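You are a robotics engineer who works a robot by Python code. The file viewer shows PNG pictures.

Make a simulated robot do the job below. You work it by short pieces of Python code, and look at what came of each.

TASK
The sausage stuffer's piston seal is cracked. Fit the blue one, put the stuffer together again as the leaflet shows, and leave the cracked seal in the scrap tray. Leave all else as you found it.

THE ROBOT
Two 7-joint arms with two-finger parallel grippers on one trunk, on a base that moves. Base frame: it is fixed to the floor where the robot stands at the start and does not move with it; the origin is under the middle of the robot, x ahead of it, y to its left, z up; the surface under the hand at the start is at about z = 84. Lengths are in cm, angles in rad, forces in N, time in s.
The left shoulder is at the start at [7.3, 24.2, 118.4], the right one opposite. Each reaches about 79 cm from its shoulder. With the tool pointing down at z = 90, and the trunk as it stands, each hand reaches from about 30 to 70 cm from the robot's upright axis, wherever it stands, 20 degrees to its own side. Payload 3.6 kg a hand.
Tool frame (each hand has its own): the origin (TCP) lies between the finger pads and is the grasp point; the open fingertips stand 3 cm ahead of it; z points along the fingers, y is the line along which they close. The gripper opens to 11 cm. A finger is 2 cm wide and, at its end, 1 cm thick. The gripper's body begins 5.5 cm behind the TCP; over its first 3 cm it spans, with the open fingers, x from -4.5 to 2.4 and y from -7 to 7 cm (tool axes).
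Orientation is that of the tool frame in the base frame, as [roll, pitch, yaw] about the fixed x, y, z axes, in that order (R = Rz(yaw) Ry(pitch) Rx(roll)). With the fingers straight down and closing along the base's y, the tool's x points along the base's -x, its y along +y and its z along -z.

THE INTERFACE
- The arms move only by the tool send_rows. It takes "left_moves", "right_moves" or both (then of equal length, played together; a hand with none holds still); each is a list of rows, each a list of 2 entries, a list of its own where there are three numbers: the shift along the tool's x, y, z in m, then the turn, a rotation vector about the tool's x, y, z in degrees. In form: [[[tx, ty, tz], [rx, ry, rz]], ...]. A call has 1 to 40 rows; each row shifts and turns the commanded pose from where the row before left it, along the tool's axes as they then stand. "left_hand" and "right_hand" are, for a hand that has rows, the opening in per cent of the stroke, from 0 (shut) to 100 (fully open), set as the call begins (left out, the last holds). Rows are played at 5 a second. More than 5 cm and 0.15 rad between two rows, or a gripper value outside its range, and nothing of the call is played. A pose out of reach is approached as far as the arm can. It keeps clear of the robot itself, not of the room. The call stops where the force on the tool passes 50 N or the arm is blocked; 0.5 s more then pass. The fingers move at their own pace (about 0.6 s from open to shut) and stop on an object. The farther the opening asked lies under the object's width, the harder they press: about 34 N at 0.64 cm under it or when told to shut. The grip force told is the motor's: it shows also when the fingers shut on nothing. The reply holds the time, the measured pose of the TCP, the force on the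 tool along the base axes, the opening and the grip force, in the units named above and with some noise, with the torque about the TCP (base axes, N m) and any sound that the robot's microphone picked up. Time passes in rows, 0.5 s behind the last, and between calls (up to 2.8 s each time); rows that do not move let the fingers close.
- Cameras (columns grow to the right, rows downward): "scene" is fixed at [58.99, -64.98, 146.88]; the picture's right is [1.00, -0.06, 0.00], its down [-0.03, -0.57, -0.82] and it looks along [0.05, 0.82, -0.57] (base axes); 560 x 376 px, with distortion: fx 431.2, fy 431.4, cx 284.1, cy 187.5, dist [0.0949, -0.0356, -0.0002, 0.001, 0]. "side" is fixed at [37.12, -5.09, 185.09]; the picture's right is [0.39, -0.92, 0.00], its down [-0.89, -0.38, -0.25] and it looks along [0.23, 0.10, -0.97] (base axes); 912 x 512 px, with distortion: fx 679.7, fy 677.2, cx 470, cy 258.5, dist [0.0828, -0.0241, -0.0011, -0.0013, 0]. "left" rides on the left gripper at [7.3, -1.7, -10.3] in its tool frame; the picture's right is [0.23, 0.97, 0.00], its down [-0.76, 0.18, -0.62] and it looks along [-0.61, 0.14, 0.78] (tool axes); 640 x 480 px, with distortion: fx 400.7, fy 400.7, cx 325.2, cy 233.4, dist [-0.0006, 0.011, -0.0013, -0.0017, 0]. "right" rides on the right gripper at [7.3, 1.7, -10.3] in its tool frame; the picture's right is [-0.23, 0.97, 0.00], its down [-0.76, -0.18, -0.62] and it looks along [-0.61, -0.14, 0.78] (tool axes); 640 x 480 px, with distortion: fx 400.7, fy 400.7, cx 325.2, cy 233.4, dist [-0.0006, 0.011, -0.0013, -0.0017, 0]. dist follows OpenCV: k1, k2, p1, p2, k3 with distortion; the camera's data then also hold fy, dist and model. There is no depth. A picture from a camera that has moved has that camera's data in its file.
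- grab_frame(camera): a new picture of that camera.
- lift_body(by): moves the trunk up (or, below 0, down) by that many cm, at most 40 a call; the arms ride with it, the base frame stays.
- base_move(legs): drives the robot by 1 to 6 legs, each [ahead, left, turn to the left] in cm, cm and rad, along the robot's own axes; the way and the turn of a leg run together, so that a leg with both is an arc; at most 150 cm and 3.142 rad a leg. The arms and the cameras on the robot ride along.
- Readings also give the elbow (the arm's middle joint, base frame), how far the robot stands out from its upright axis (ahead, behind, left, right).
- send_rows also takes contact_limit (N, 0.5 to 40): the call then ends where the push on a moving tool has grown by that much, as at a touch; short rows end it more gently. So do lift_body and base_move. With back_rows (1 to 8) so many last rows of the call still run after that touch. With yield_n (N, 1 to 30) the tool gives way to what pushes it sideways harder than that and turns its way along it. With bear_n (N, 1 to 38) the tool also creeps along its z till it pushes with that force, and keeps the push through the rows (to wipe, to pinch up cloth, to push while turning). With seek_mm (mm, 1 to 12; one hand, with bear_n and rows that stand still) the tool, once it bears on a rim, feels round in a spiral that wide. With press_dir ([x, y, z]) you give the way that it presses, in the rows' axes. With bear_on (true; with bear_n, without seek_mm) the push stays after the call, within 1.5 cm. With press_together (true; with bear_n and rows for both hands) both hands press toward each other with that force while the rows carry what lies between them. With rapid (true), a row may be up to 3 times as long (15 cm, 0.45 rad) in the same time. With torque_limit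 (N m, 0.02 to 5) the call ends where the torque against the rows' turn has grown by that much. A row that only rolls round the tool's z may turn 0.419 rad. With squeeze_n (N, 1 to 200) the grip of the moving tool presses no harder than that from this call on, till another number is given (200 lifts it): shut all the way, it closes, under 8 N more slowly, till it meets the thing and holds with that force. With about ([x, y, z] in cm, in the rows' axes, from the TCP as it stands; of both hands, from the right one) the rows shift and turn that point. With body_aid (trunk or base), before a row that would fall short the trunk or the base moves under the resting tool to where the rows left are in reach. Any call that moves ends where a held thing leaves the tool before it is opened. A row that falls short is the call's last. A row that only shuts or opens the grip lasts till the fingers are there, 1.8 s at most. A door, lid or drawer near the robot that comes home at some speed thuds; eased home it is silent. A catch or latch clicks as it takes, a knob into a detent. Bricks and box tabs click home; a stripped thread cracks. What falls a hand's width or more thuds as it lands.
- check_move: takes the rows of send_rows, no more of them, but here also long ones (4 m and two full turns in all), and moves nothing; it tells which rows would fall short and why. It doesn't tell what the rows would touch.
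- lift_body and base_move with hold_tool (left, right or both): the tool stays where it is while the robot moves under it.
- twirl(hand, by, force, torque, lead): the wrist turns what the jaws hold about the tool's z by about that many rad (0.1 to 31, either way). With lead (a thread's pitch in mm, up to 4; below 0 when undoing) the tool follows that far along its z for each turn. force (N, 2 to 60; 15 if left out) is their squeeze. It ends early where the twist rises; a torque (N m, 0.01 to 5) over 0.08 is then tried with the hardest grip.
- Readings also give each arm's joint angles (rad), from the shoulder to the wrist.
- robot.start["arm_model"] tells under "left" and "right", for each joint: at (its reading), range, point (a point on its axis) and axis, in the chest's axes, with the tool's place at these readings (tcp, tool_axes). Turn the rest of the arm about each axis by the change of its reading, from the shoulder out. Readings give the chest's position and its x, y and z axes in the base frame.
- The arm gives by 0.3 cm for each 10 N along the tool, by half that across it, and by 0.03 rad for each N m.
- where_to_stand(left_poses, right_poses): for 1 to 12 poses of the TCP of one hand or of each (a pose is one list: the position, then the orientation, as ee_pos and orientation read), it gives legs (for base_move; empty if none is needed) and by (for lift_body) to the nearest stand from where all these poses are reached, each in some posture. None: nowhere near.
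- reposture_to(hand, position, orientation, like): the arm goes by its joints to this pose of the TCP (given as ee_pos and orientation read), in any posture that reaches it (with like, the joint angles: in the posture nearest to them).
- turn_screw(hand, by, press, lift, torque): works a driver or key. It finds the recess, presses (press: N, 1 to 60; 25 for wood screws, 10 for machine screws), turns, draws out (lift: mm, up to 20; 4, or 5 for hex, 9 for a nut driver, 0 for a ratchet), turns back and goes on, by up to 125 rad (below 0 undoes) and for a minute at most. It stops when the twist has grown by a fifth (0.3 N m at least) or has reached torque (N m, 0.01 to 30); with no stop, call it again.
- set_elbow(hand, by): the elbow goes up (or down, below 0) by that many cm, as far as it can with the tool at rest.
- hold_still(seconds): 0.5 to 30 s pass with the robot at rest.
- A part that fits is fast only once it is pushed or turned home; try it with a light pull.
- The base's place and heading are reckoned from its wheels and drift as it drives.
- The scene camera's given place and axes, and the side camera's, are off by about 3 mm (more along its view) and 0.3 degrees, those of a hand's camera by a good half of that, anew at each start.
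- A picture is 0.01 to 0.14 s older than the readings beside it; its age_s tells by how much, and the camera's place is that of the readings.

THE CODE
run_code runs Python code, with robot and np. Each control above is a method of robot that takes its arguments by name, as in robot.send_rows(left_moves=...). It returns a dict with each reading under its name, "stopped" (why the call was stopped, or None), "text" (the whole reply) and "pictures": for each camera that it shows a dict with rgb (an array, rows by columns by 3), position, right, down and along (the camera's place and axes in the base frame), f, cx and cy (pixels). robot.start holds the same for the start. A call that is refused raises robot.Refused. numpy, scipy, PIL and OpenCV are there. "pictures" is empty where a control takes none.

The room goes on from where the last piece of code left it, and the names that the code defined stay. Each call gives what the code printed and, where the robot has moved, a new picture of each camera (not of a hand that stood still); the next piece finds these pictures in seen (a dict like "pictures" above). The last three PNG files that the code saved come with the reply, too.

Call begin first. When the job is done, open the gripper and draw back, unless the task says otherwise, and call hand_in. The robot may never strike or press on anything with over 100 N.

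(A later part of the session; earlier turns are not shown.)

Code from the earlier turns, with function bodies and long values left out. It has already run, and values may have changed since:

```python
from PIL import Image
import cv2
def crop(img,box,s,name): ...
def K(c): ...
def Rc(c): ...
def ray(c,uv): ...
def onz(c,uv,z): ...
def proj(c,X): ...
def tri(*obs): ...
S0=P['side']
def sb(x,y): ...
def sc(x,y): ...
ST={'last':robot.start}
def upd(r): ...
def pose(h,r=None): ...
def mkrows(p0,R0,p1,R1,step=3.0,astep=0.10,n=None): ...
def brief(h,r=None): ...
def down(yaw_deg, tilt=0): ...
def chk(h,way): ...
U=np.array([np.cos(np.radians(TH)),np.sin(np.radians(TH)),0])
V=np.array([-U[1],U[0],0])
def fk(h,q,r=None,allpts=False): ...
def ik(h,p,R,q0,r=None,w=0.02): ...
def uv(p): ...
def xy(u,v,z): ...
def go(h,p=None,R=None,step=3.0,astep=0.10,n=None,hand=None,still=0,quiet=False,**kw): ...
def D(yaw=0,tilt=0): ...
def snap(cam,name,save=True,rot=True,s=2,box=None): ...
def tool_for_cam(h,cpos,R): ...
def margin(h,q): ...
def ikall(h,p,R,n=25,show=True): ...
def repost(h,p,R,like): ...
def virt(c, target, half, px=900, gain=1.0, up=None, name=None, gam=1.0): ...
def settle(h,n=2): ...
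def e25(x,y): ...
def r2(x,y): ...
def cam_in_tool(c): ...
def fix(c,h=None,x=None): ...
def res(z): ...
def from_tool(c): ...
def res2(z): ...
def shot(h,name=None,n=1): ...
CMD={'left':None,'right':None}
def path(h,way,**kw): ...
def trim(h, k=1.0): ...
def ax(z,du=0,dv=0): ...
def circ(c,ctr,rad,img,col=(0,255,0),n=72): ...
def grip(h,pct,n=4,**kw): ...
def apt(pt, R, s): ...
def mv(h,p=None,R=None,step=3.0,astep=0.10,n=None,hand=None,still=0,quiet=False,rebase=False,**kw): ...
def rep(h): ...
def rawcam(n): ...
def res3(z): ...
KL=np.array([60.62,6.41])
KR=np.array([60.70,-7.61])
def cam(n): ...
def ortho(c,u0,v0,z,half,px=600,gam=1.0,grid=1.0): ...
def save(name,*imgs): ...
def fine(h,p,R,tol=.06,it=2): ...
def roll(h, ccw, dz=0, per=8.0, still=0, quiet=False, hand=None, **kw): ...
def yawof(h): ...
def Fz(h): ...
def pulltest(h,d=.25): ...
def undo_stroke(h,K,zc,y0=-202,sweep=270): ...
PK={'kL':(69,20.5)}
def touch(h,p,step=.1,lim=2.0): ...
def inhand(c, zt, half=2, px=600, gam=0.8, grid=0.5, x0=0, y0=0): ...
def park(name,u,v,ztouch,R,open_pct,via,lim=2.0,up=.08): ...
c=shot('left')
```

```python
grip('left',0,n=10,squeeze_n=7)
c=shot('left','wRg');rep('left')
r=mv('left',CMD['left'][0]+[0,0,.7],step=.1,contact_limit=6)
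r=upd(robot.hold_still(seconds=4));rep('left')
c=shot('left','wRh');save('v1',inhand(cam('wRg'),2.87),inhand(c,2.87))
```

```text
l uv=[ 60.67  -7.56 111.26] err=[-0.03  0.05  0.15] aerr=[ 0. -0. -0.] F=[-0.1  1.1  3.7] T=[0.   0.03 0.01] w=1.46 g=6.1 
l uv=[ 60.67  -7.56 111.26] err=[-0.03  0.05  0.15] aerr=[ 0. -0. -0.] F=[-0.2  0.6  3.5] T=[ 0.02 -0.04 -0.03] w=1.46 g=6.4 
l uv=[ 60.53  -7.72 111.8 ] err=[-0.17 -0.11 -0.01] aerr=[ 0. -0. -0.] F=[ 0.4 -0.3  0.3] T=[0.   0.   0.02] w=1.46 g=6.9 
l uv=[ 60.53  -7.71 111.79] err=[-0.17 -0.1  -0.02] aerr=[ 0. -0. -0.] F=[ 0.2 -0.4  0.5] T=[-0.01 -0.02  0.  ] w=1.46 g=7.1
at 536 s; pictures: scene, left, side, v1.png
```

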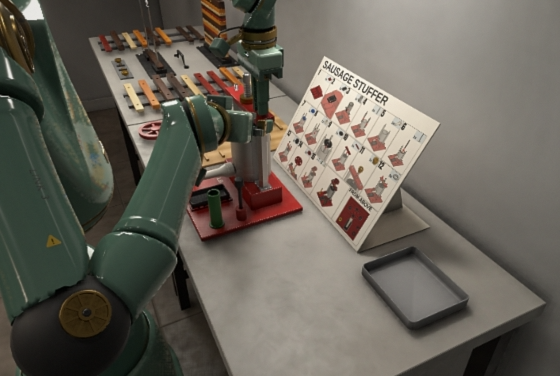

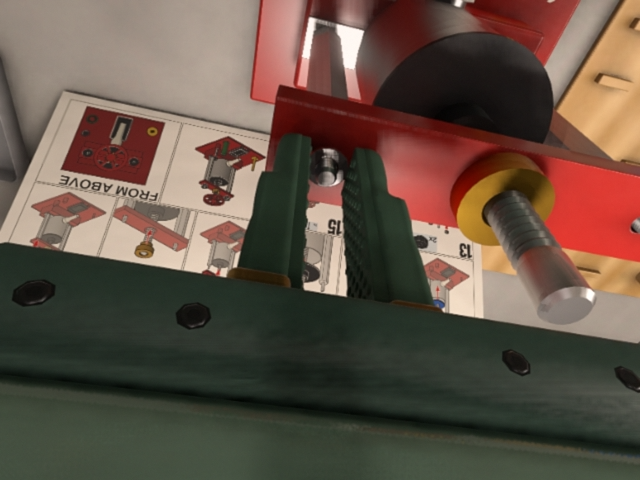

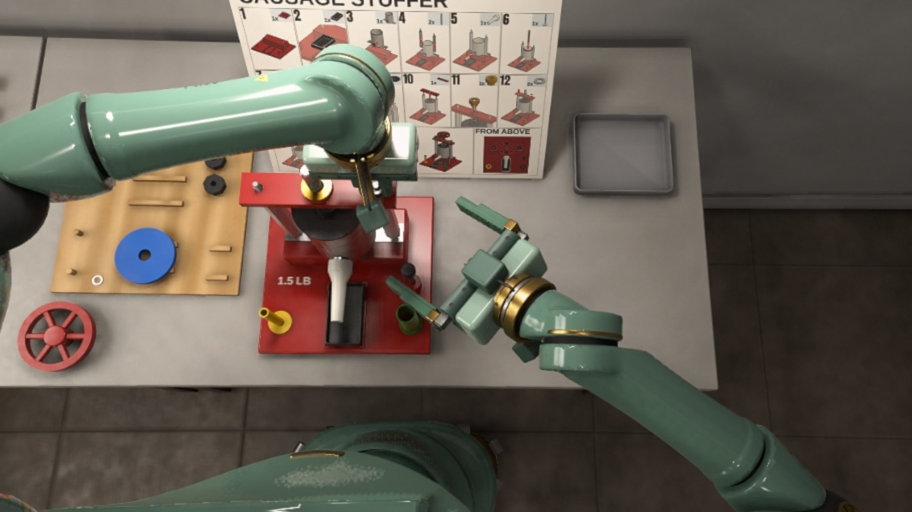

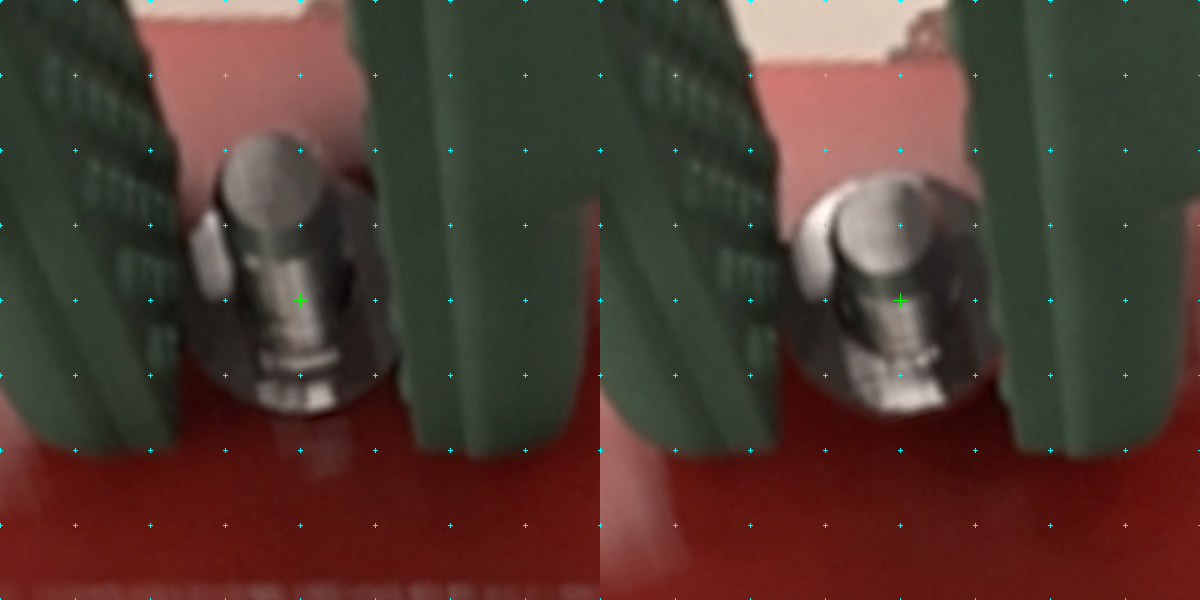

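```python
r=mv('left',CMD['left'][0]+[0,0,1.3],step=.13,contact_limit=5)
if not r['stopped']:
    upd(robot.hold_still(seconds=3));c=shot('left','wRh2');rep('left')
    if ST['last']['left_gripper_width']>1.3:
        ok=park('wR',58.2,36.2,87.8,D(0),22,[(xy(*KR,118.5),D(0)),(xy(58,20,118),D(0))])
        save('v1',inhand(cam('wRh2'),2.87),ortho(cam('pk_wR'),58.2,36.2,84.95,2,600,.8,grid=.5))
```

```text
l uv=[ 60.68  -7.59 113.28] err=[-0.02  0.02  0.17] aerr=[ 0. -0. -0.] F=[ 0.5  0.3 -0.3] T=[ 0.   -0.02 -0.02] w=1.46 g=6.4 
l uv=[ 60.69  -7.59 113.27] err=[-0.01  0.02  0.16] aerr=[ 0. -0. -0.] F=[-0.4 -0.8 -0.7] T=[0.   0.01 0.01] w=1.46 g=6.4 
l uv=[58.11 36.14 90.28] err=[-0.09 -0.06 -0.02] aerr=[ 0.   0.1 -0. ] F=[-0.2  0.3 -0.5] T=[-0.01  0.01  0.  ] w=1.46 g=6.2 
l uv=[58.17 36.23 88.81] err=[-0.03  0.03  0.01] aerr=[ 0. -0. -0.] F=[-0.1  0.   0.8] T=[ 0.01  0.01 -0.06] w=1.46 g=6.9 
l uv=[58.21 36.29 87.84] err=[0.01 0.09 0.  ] aerr=[ 0. -0. -0.] F=[-1.4  0.2  2.4] T=[0.01 0.01 0.02] w=1.46 g=7.3 TOUCH 
wR [58.213 36.225 87.824]
l uv=[58.16 36.29 87.81] err=[-0.04  0.09 -0.11] aerr=[ 0. -0. -0.] F=[0.7 0.2 0.3] T=[-0.04 -0.01  0.  ] w=1.46 g=6.9 
l uv=[58.19 36.25 91.28] err=[-0.01  0.05 -0.14] aerr=[ 0. -0. -0.] F=[ 0.4 -0.1  0.3] T=[-0.01 -0.01  0.  ] w=2.45 g=0.1
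at 561 s; pictures: scene, left, side, v1.png
```

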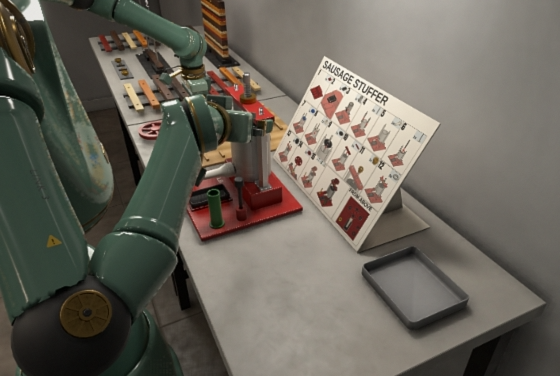

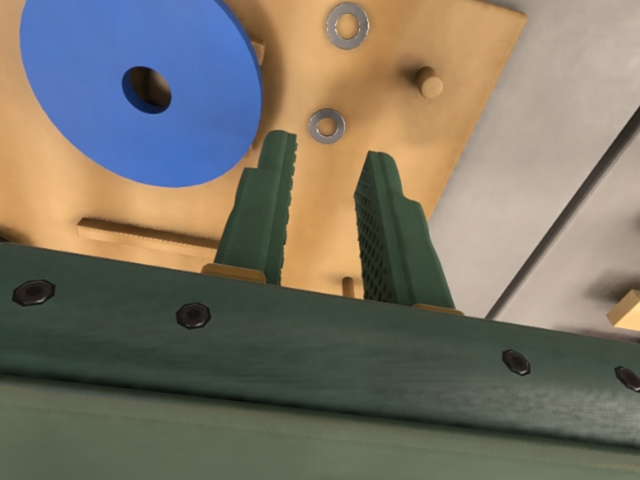

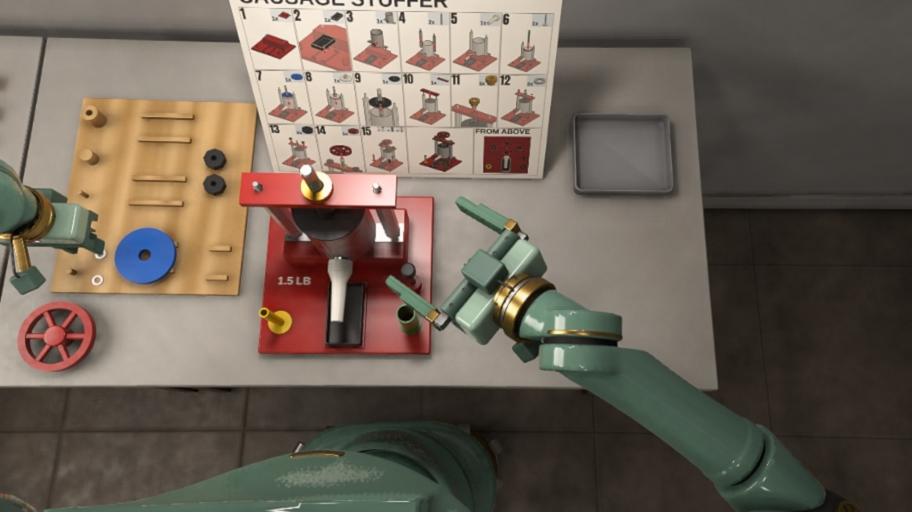

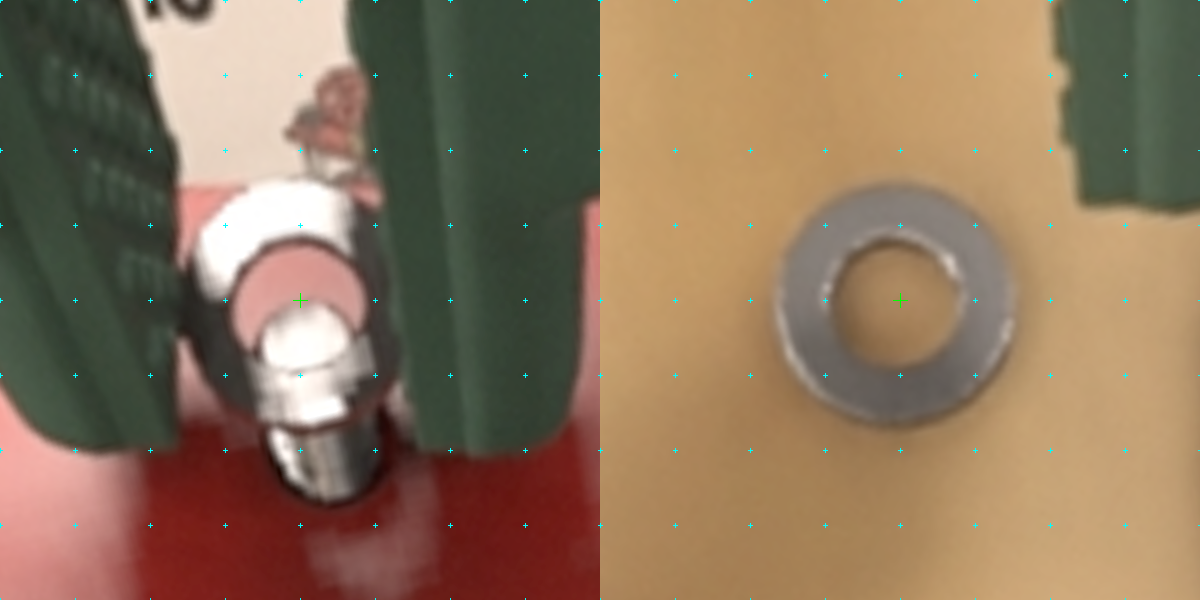

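```python
path('left',[(xy(58,36,100),D(0)),(xy(58,25,119),D(0)),(ax(120),D(0))],hand=42)
fine('left',ax(118.5),D(0),tol=.06)
r=mv('left',ax(111.65),step=1,contact_limit=3)
if not r['stopped']:
    fine('left',ax(111.65),D(0),tol=.06)
    grip('left',0,n=6,squeeze_n=20);c=shot('left','bushg');print(uv(c['tool'][0]))
    r=mv('left',CMD['left'][0]+[0,0,.6],step=.1,contact_limit=10,still=2)
    c2=shot('right');virt(c2,ax(109),10,name='v1',gam=.7,px=900);save('v2',inhand(cam('bushg'),2.1,2.5))
```

```text
l uv=[ 60.7   -0.68 120.03] err=[ 0.04 -0.08  0.03] aerr=[0.1 0.2 0.1] F=[ 0.5  0.7 -0.7] T=[-0.    0.02 -0.02] w=4.66 g=0.1 
l uv=[ 60.7   -0.52 118.54] err=[0.04 0.08 0.04] aerr=[-0.   0.1  0.1] F=[-1.  -0.1  0.1] T=[ 0.01 -0.05  0.01] w=4.66 g=0.1 
l uv=[ 60.79  -0.55 111.59] err=[ 0.13  0.05 -0.06] aerr=[-0.   0.1  0.1] F=[-0.8  0.2  0.2] T=[-0.02 -0.06  0.  ] w=4.66 g=0.1 
l uv=[ 60.69  -0.53 111.67] err=[0.03 0.07 0.02] aerr=[-0.   0.1  0.1] F=[-0.4 -0.1  0.5] T=[-0.05 -0.01  0.02] w=4.66 g=0.0 
l uv=[ 60.64  -0.61 111.64] err=[-0.02 -0.01 -0.01] aerr=[ 0.   0.2 -0. ] F=[-1.1  1.3  0.1] T=[0.01 0.04 0.01] w=3.54 g=19.5 
[ 60.6    -0.695 111.704]
l uv=[ 60.71  -0.59 112.23] err=[ 0.05  0.01 -0.02] aerr=[ 0.   0.2 -0. ] F=[-1.1 -0.4 -1.7] T=[ 0.01 -0.    0.  ] w=3.54 g=20.2
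at 580 s; pictures: scene, left, side, v1.png, v2.png
```

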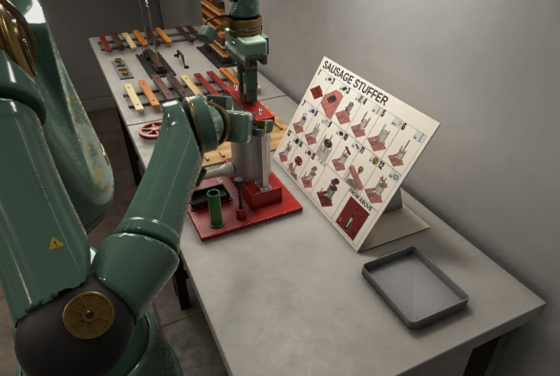

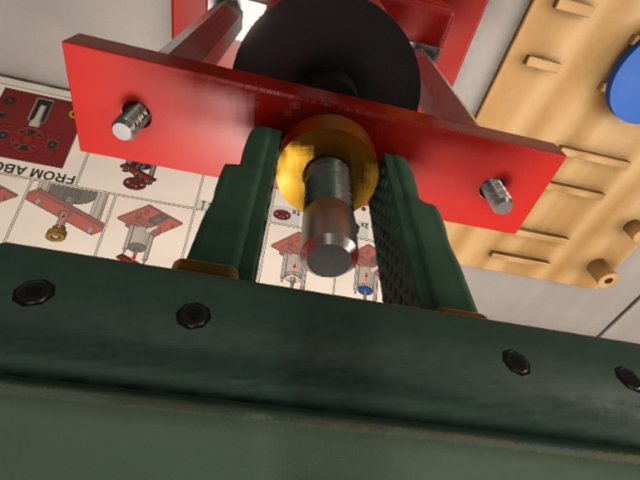

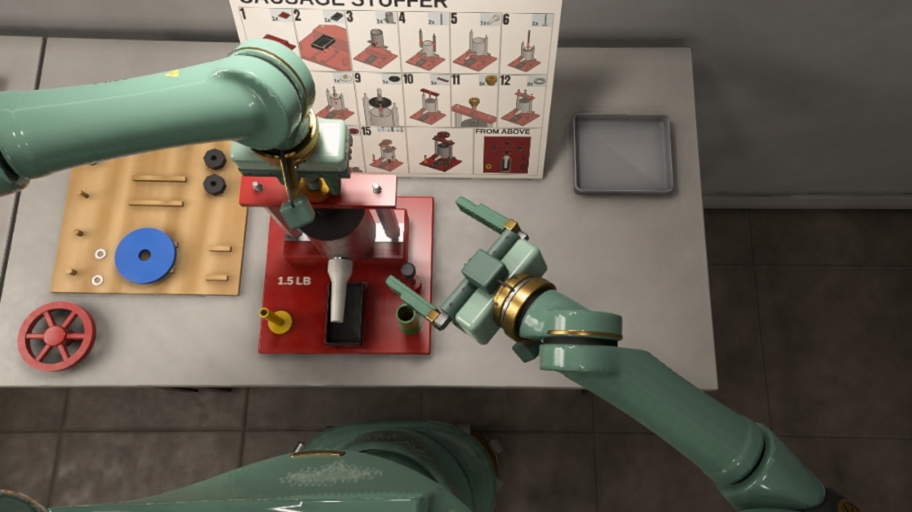

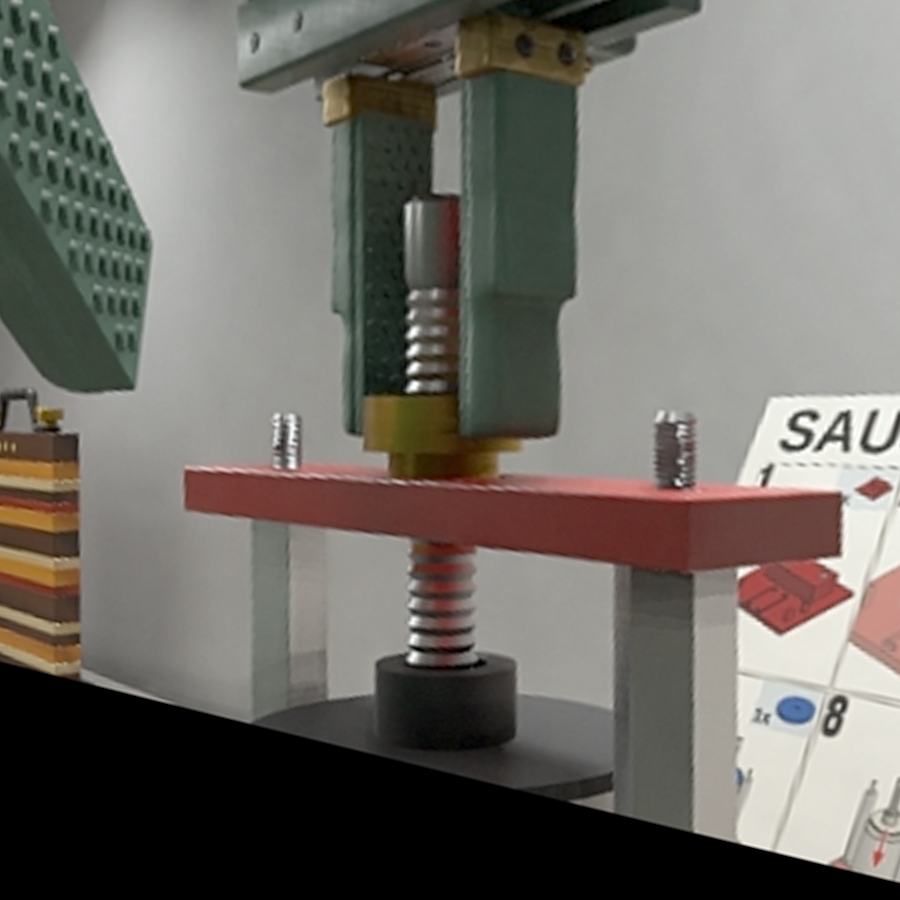

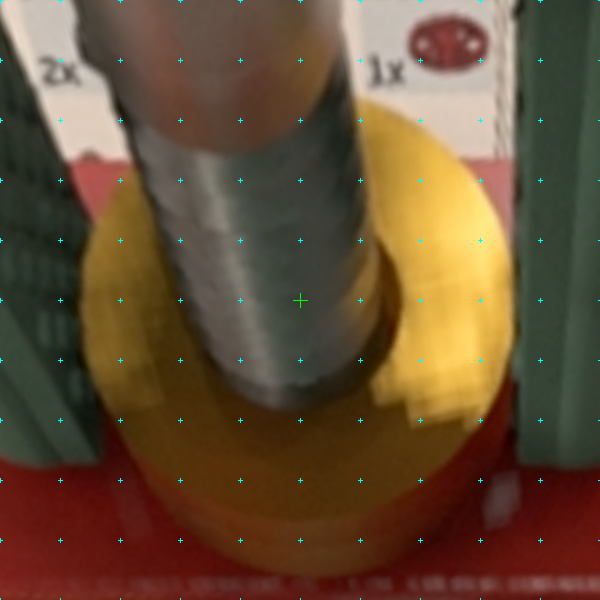

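```python
r=mv('left',CMD['left'][0]+[0,0,8],step=.5,contact_limit=5)
if not r['stopped']:
    shot('left','bushh')
    ok=park('bush',64.3,36.2,89.3,D(0),40,[(xy(60,25,120),D(0))],up=.03)
    s_=robot.grab_frame(camera='side')['pictures']['side']
    a=S0['rgb'][190:370,240:450];b=s_['rgb'][190:370,240:450]
    Image.fromarray(np.hstack([a,b])).resize((1680,720),Image.LANCZOS).save('v1.png')
```

```text
l uv=[ 60.62  -0.61 120.27] err=[-0.04 -0.01  0.02] aerr=[0.  0.3 0.1] F=[-0.3  0.2 -1.4] T=[ 0.    0.   -0.01] w=3.54 g=19.3 
l uv=[64.38 36.27 92.05] err=[0.08 0.07 0.25] aerr=[ 0.   0.3 -0. ] F=[ 1.   0.  -0.9] T=[ 0.02  0.02 -0.01] w=3.54 g=19.5 
l uv=[64.35 36.12 90.29] err=[ 0.05 -0.08 -0.01] aerr=[ 0.3 -0.4 -0. ] F=[ 0.1  0.4 -0.7] T=[-0.02 -0.01  0.05] w=3.54 g=19.2 
l uv=[64.47 36.24 89.21] err=[0.17 0.04 0.  ] aerr=[ 0.3 -0.4 -0. ] F=[ 0.3 -0.  -0.9] T=[-0.   -0.01  0.02] w=3.54 g=19.3 TOUCH 
bush [64.418 36.172 89.259]
l uv=[64.19 36.25 89.44] err=[-0.11  0.05  0.2 ] aerr=[ 0.3 -0.4 -0. ] F=[ 0.8  0.2 -1.3] T=[-0.02  0.03  0.  ] w=3.54 g=19.4 
l uv=[64.31 36.19 92.82] err=[ 0.01 -0.01  0.08] aerr=[ 0.3 -0.5  0.1] F=[-0.2 -0.2  0.5] T=[-0.01  0.03 -0.03] w=4.46 g=0.0
at 601 s; pictures: scene, left, side, v1.png
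```

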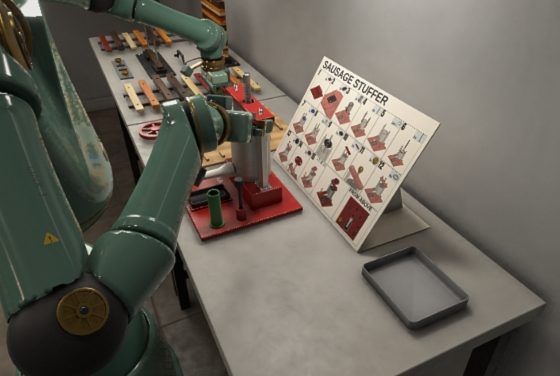

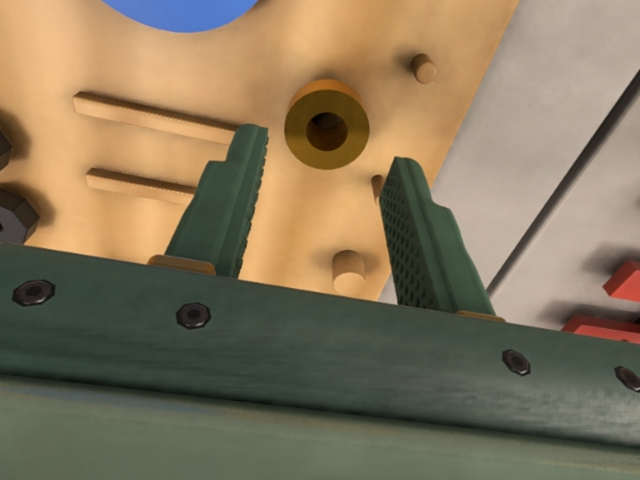

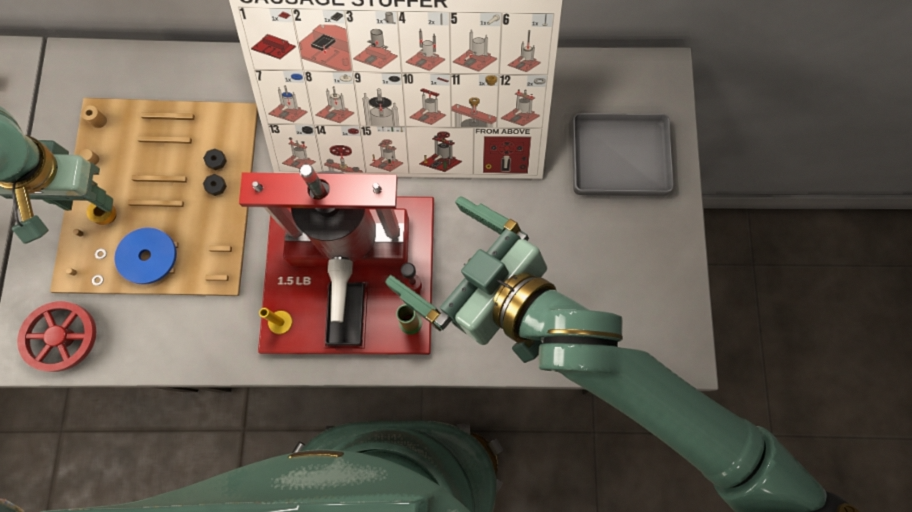

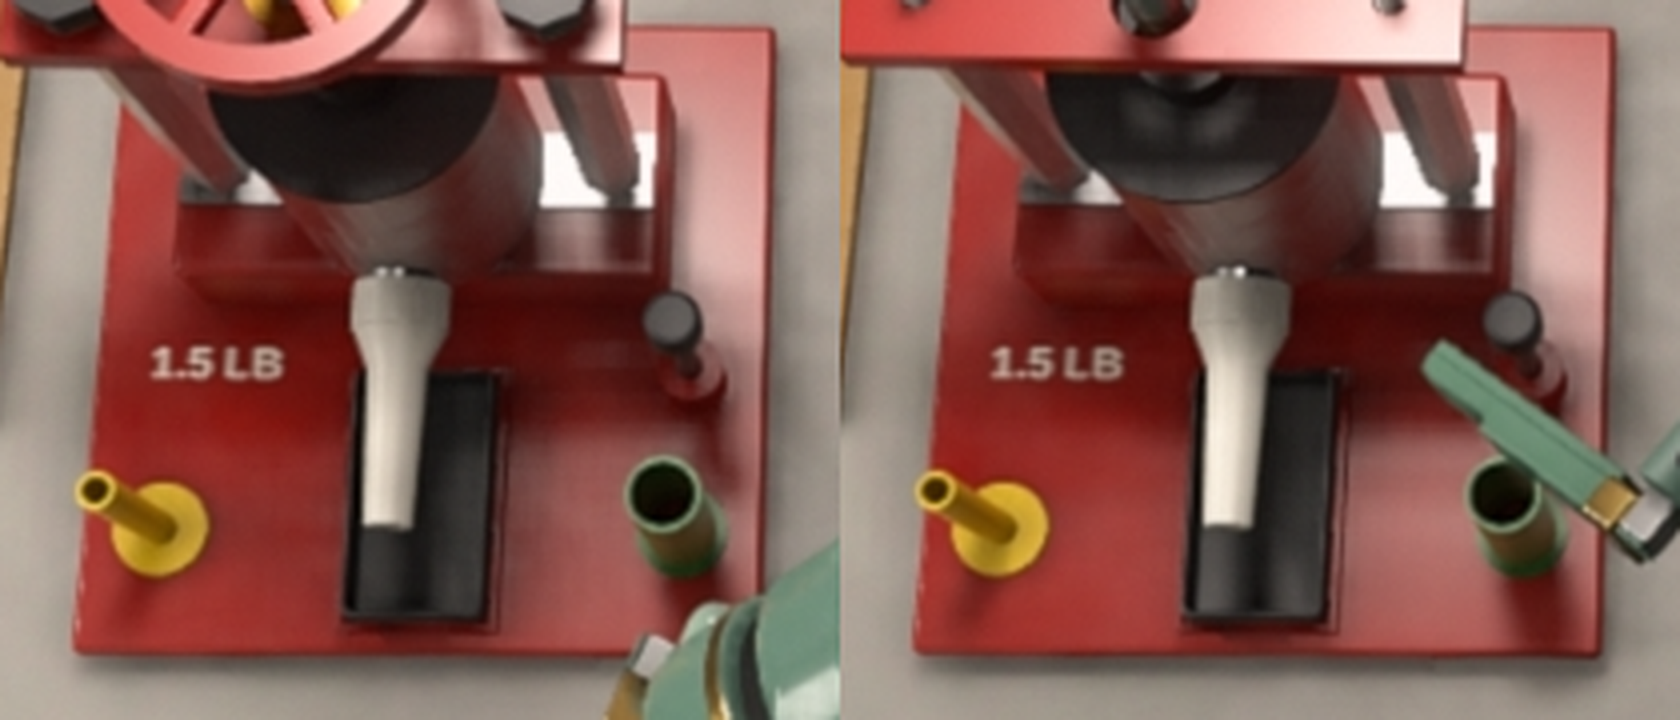

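```python
RB=D(-89.7)
path('left',[(xy(64,36,102),D(0)),(xy(60,25,120),D(-45)),(ax(120),RB)],hand=52)
fine('left',ax(118.5),RB,tol=.06)
r=mv('left',ax(112.5),step=1,contact_limit=3)
if not r['stopped']:
    fine('left',ax(112.5),RB,tol=.06);r=mv('left',ax(110.4),step=.5,contact_limit=3)
if not r['stopped']:
    grip('left',0,n=6,squeeze_n=30);c=shot('left','barg');print(uv(c['tool'][0]),np.degrees((c['tool'][1]*RB.inv()).as_rotvec()))
    r=mv('left',CMD['left'][0]+[0,0,.8],step=.1,contact_limit=12,still=2)
    c2=shot('right');virt(c2,ax(109),10,name='v1',gam=.7,px=900)
```

```text
l uv=[ 60.55  -0.54 119.99] err=[-0.11  0.06 -0.01] aerr=[ 0.1 -0.4 -0.2] F=[0.3 0.6 0.2] T=[ 0.01  0.01 -0.01] w=5.76 g=0.1 
l uv=[ 60.55  -0.72 118.61] err=[-0.11 -0.12  0.11] aerr=[ 0.  -0.1 -0.2] F=[-0.6  0.1 -0.5] T=[0.03 0.01 0.02] w=5.76 g=0.0 
l uv=[ 60.55  -0.67 112.49] err=[-0.11 -0.07 -0.01] aerr=[ 0.  -0.  -0.2] F=[-0.4  0.5  0.2] T=[-0.03  0.03  0.01] w=5.76 g=0.0 
l uv=[ 60.75  -0.54 112.55] err=[0.09 0.06 0.05] aerr=[-0.   0.   0.4] F=[ 1.7  0.2 -1.1] T=[0.02 0.03 0.02] w=5.76 g=0.0 
l uv=[ 60.73  -0.53 110.49] err=[0.07 0.07 0.09] aerr=[-0.   0.   0.4] F=[ 0.4  0.2 -0.5] T=[ 0.03 -0.    0.  ] w=5.76 g=0.0 
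l uv=[ 60.76  -0.67 110.37] err=[ 0.1  -0.07 -0.03] aerr=[-0.   0.1  0.4] F=[-1.  -0.   1.3] T=[-0.   -0.01  0.01] w=3.95 g=30.5 
[ 60.69   -0.541 110.342] [0.004 0.088 0.332]
l uv=[ 60.78  -0.57 111.16] err=[ 0.12  0.03 -0.04] aerr=[0.1 0.3 0.3] F=[-2.4  0.2 -6.5] T=[-0.02  0.05 -0.02] w=3.95 g=30.2
at 622 s; pictures: scene, left, side, v1.png
```

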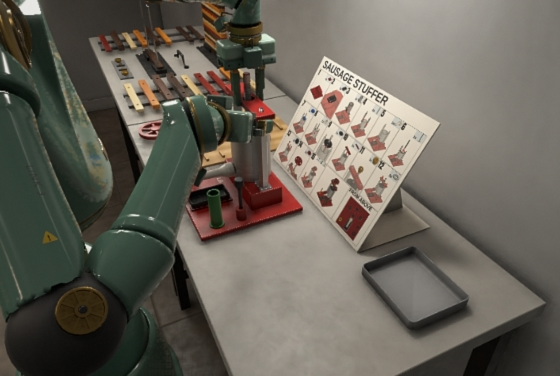

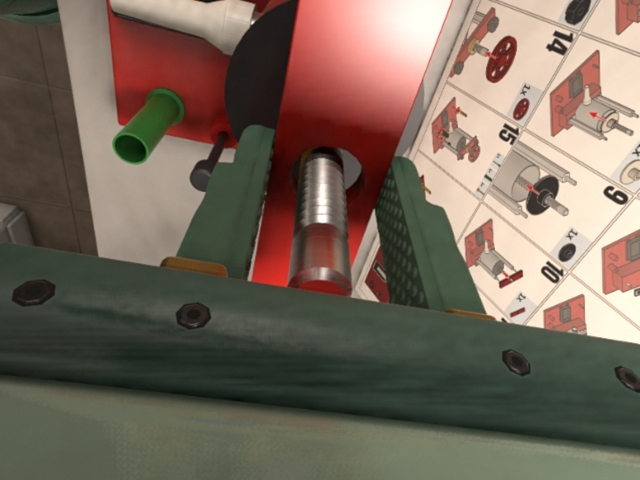

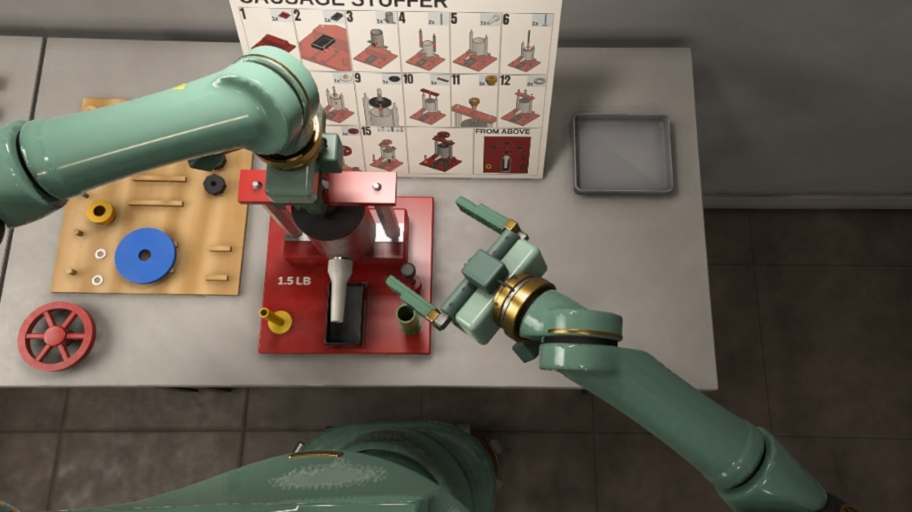

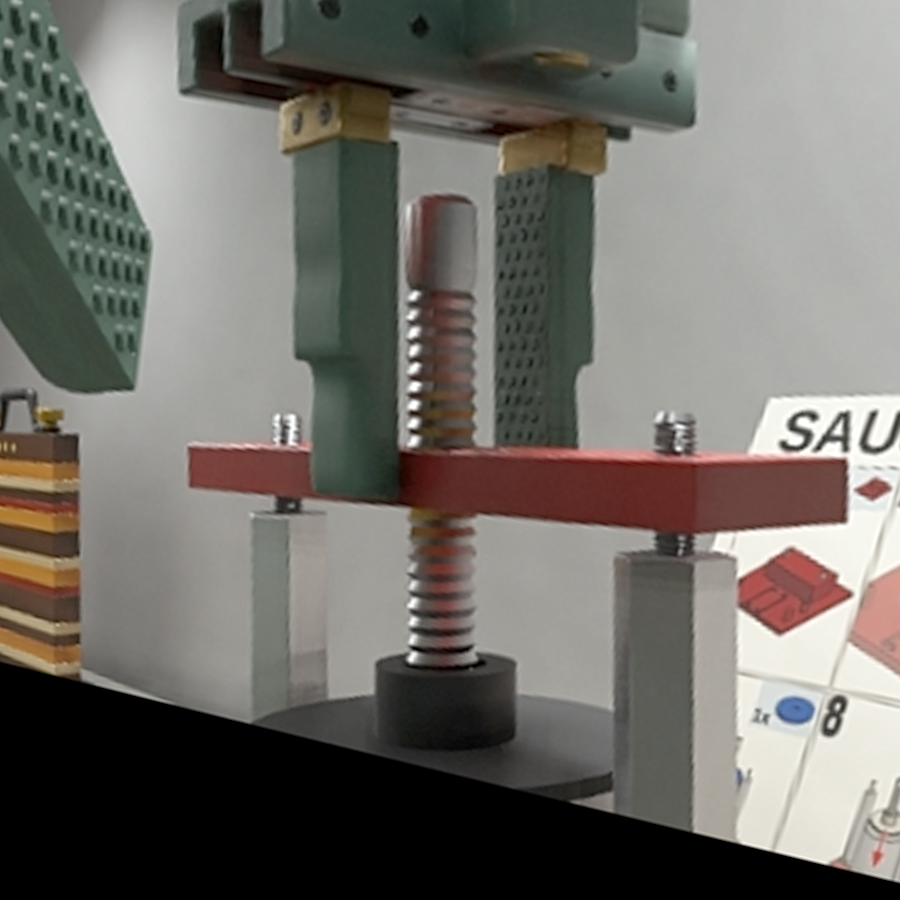

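```python
r=mv('left',CMD['left'][0]+[0,0,2.2]-.04*U,step=.25,contact_limit=6)
if not r['stopped']:
    c=shot('left','barh');r=mv('left',CMD['left'][0]+[0,0,7],step=.7,contact_limit=6)
if not r['stopped']:
    ok=path('left',[(xy(57,19,120.5),RB),(xy(56.6,18.4,120),D(0)),(xy(56.6,18.4,96),D(0))],step=2.5)
    c=shot('left','bar_over');save('v1',ortho(c,57,18.4,85.5,7,800))
```

```text
l uv=[ 60.76  -0.5  113.3 ] err=[ 0.14  0.1  -0.1 ] aerr=[-0.1  0.1  0.2] F=[-0.1 -0.9 -5.2] T=[0.04 0.   0.  ] w=3.95 g=29.7 
l uv=[ 60.76  -0.49 120.39] err=[ 0.14  0.11 -0.01] aerr=[-0.1  0.2  0.2] F=[-0.5 -0.5 -6.4] T=[0.04 0.   0.01] w=3.95 g=30.4 
l uv=[56.64 18.6  95.94] err=[ 0.04  0.2  -0.06] aerr=[0.1 0.3 0.1] F=[-0.2  0.4 -5.5] T=[ 0.01  0.02 -0.01] w=3.95 g=29.5
at 637 s; pictures: scene, left, side, v1.png
```

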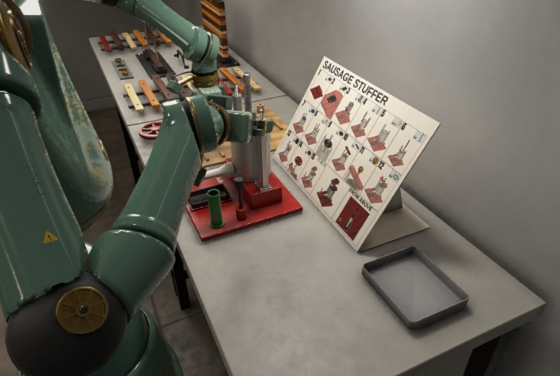

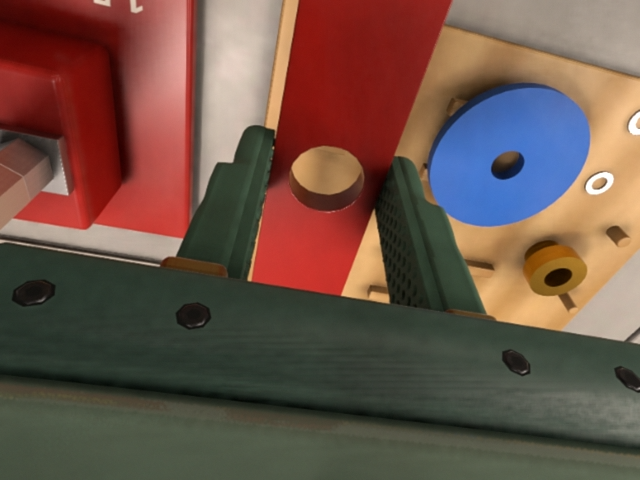

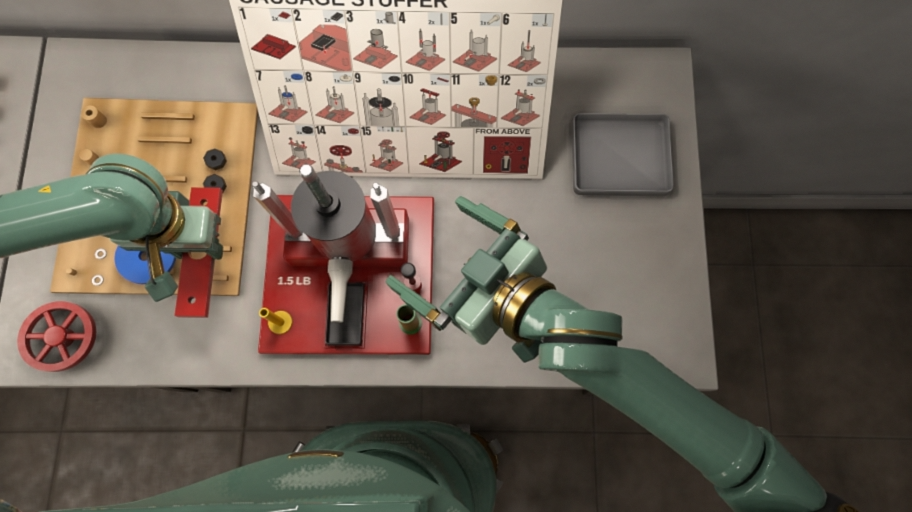

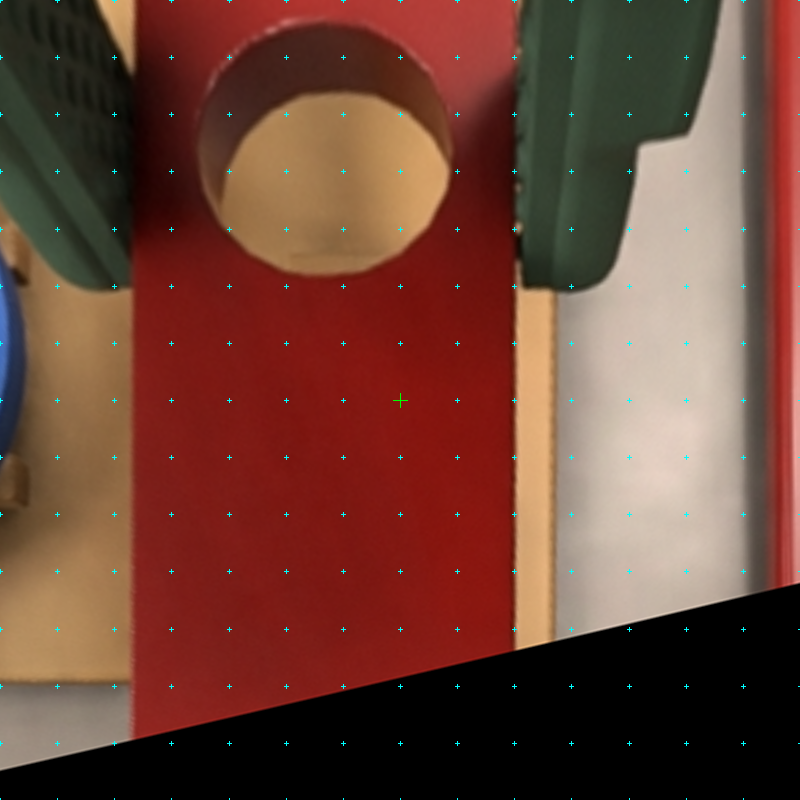

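```python
save('v1',ortho(cam('bushh'),57,19,85.5,5,500))
ok=park('bar',56.7,18.85,88.7,D(0),50,[],lim=4,up=0)
```

```text
l uv=[56.77 18.98 90.91] err=[ 0.07  0.13 -0.29] aerr=[ 0.2  0.4 -0. ] F=[ 0.2  0.4 -5.5] T=[-0.03 -0.02  0.01] w=3.95 g=29.4 
l uv=[56.77 19.03 89.55] err=[ 0.07  0.18 -0.15] aerr=[-0.1  0.1 -0.3] F=[-0.1  0.6 -5.4] T=[ 0.   -0.02 -0.01] w=3.95 g=29.9 
l uv=[56.64 18.99 88.81] err=[-0.06  0.14  0.  ] aerr=[ 0.   0.1 -0.3] F=[-0.   0.4 -4.9] T=[ 0.03 -0.01 -0.01] w=3.95 g=30.1 TOUCH 
bar [56.577 18.905 88.807]
l uv=[56.6  19.05 92.26] err=[-0.1   0.2  -0.05] aerr=[ 0.   0.1 -0.2] F=[-0.2  1.3 -0.6] T=[-0.01 -0.03  0.01] w=5.44 g=0.1
at 649 s; pictures: scene, left, side, v1.png
```

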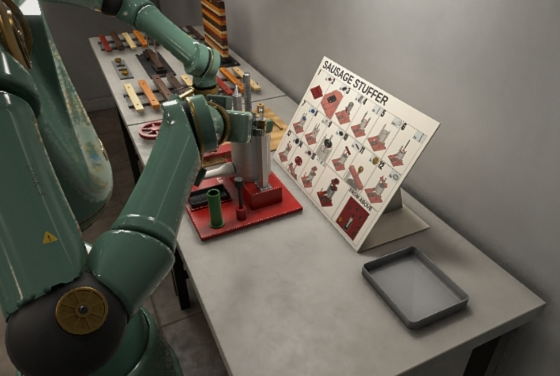

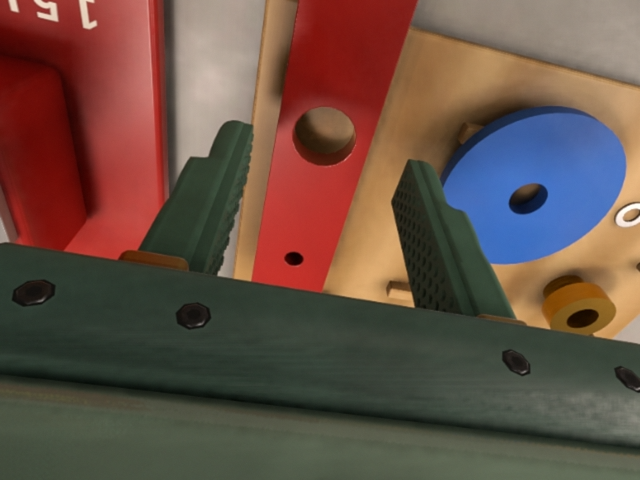

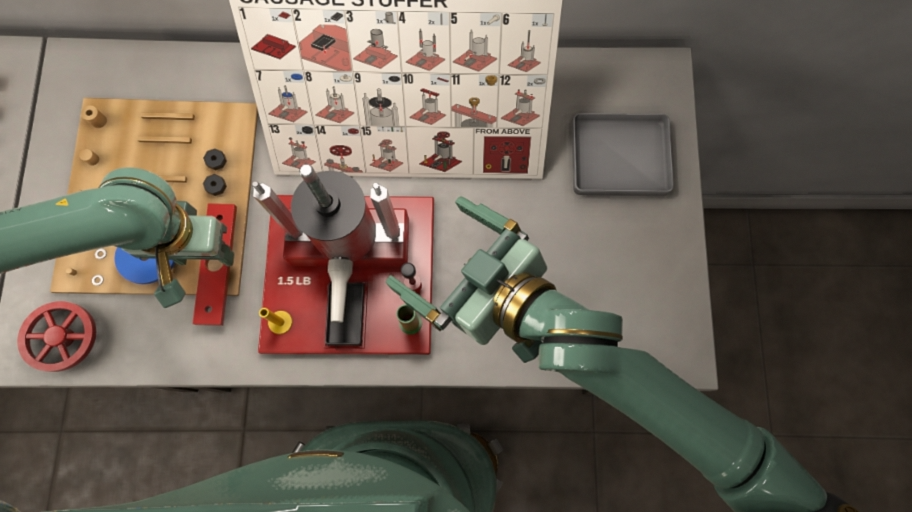

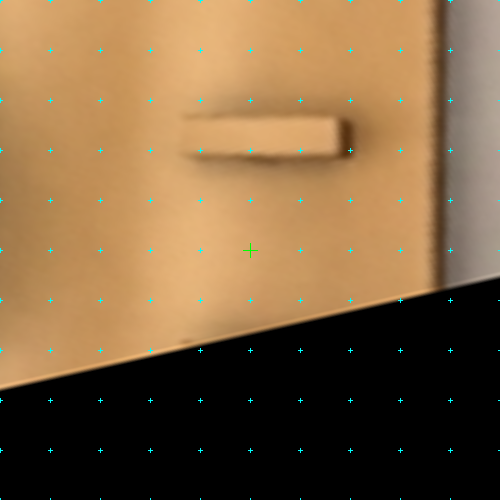

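```python
OBS2=(xy(57,-25,110),D(78,55))
path('right',[OBS2])
RL=D(-8,45)
G=ax(104.25)
ok=path('left',[(xy(56,19,104),D(0)),(xy(52,18,118),D(-8,25)),(apt(G,RL,12),RL)],hand=45)
print(ST['last']['left_joint angles'],uv(ST['last']['left_elbow']))
if ok:
    fine('left',apt(G,RL,7.5),RL,tol=.08)
    c=shot('left','lid0');c2=shot('right','lid0r')
    def marks(c,zs,tgt,half,px=700,gam=.7,at=None):
        v=virt(c,tgt,half,px=px,gam=gam)
        for z in zs:
            q=proj(v,(ax(z) if at is None else xy(*at,z)))[0];cv2.drawMarker(v['rgb'],(int(q[0]),int(q[1])),(0,255,0),cv2.MARKER_CROSS,9,1);cv2.putText(v['rgb'],f'{z}',(int(q[0])+8,int(q[1])+4),0,.4,(0,255,0),1)
        return v['rgb']
    save('v1',marks(c,range(101,109),ax(105),6),marks(c2,range(101,116),ax(108),9))
```

```text
r uv=[ 56.99 -25.16 109.84] err=[-0.01 -0.16 -0.16] aerr=[0.4 0.  0.3] F=[0.2 0.  0. ] T=[-0.01 -0.01  0.01] w=11.0 g=0.2 
l uv=[ 52.21   0.8  112.64] err=[-0.05  0.22 -0.1 ] aerr=[ 0.1  0.2 -0.2] F=[-0.3 -0.1  1.4] T=[0.03 0.03 0.03] w=4.99 g=0.1 
[1.674, 0.279, -1.843, 2.349, 1.367, -2.025, 2.637] [ 49.494  28.431 132.61 ]
l uv=[ 55.46   0.17 109.52] err=[ 0.05  0.04 -0.03] aerr=[-0.1 -0.2  0.3] F=[ 0.3 -0.7 -0.2] T=[ 0.04 -0.01 -0.02] w=4.99 g=0.0
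at 659 s; pictures: scene, right, left, side, v1.png
```

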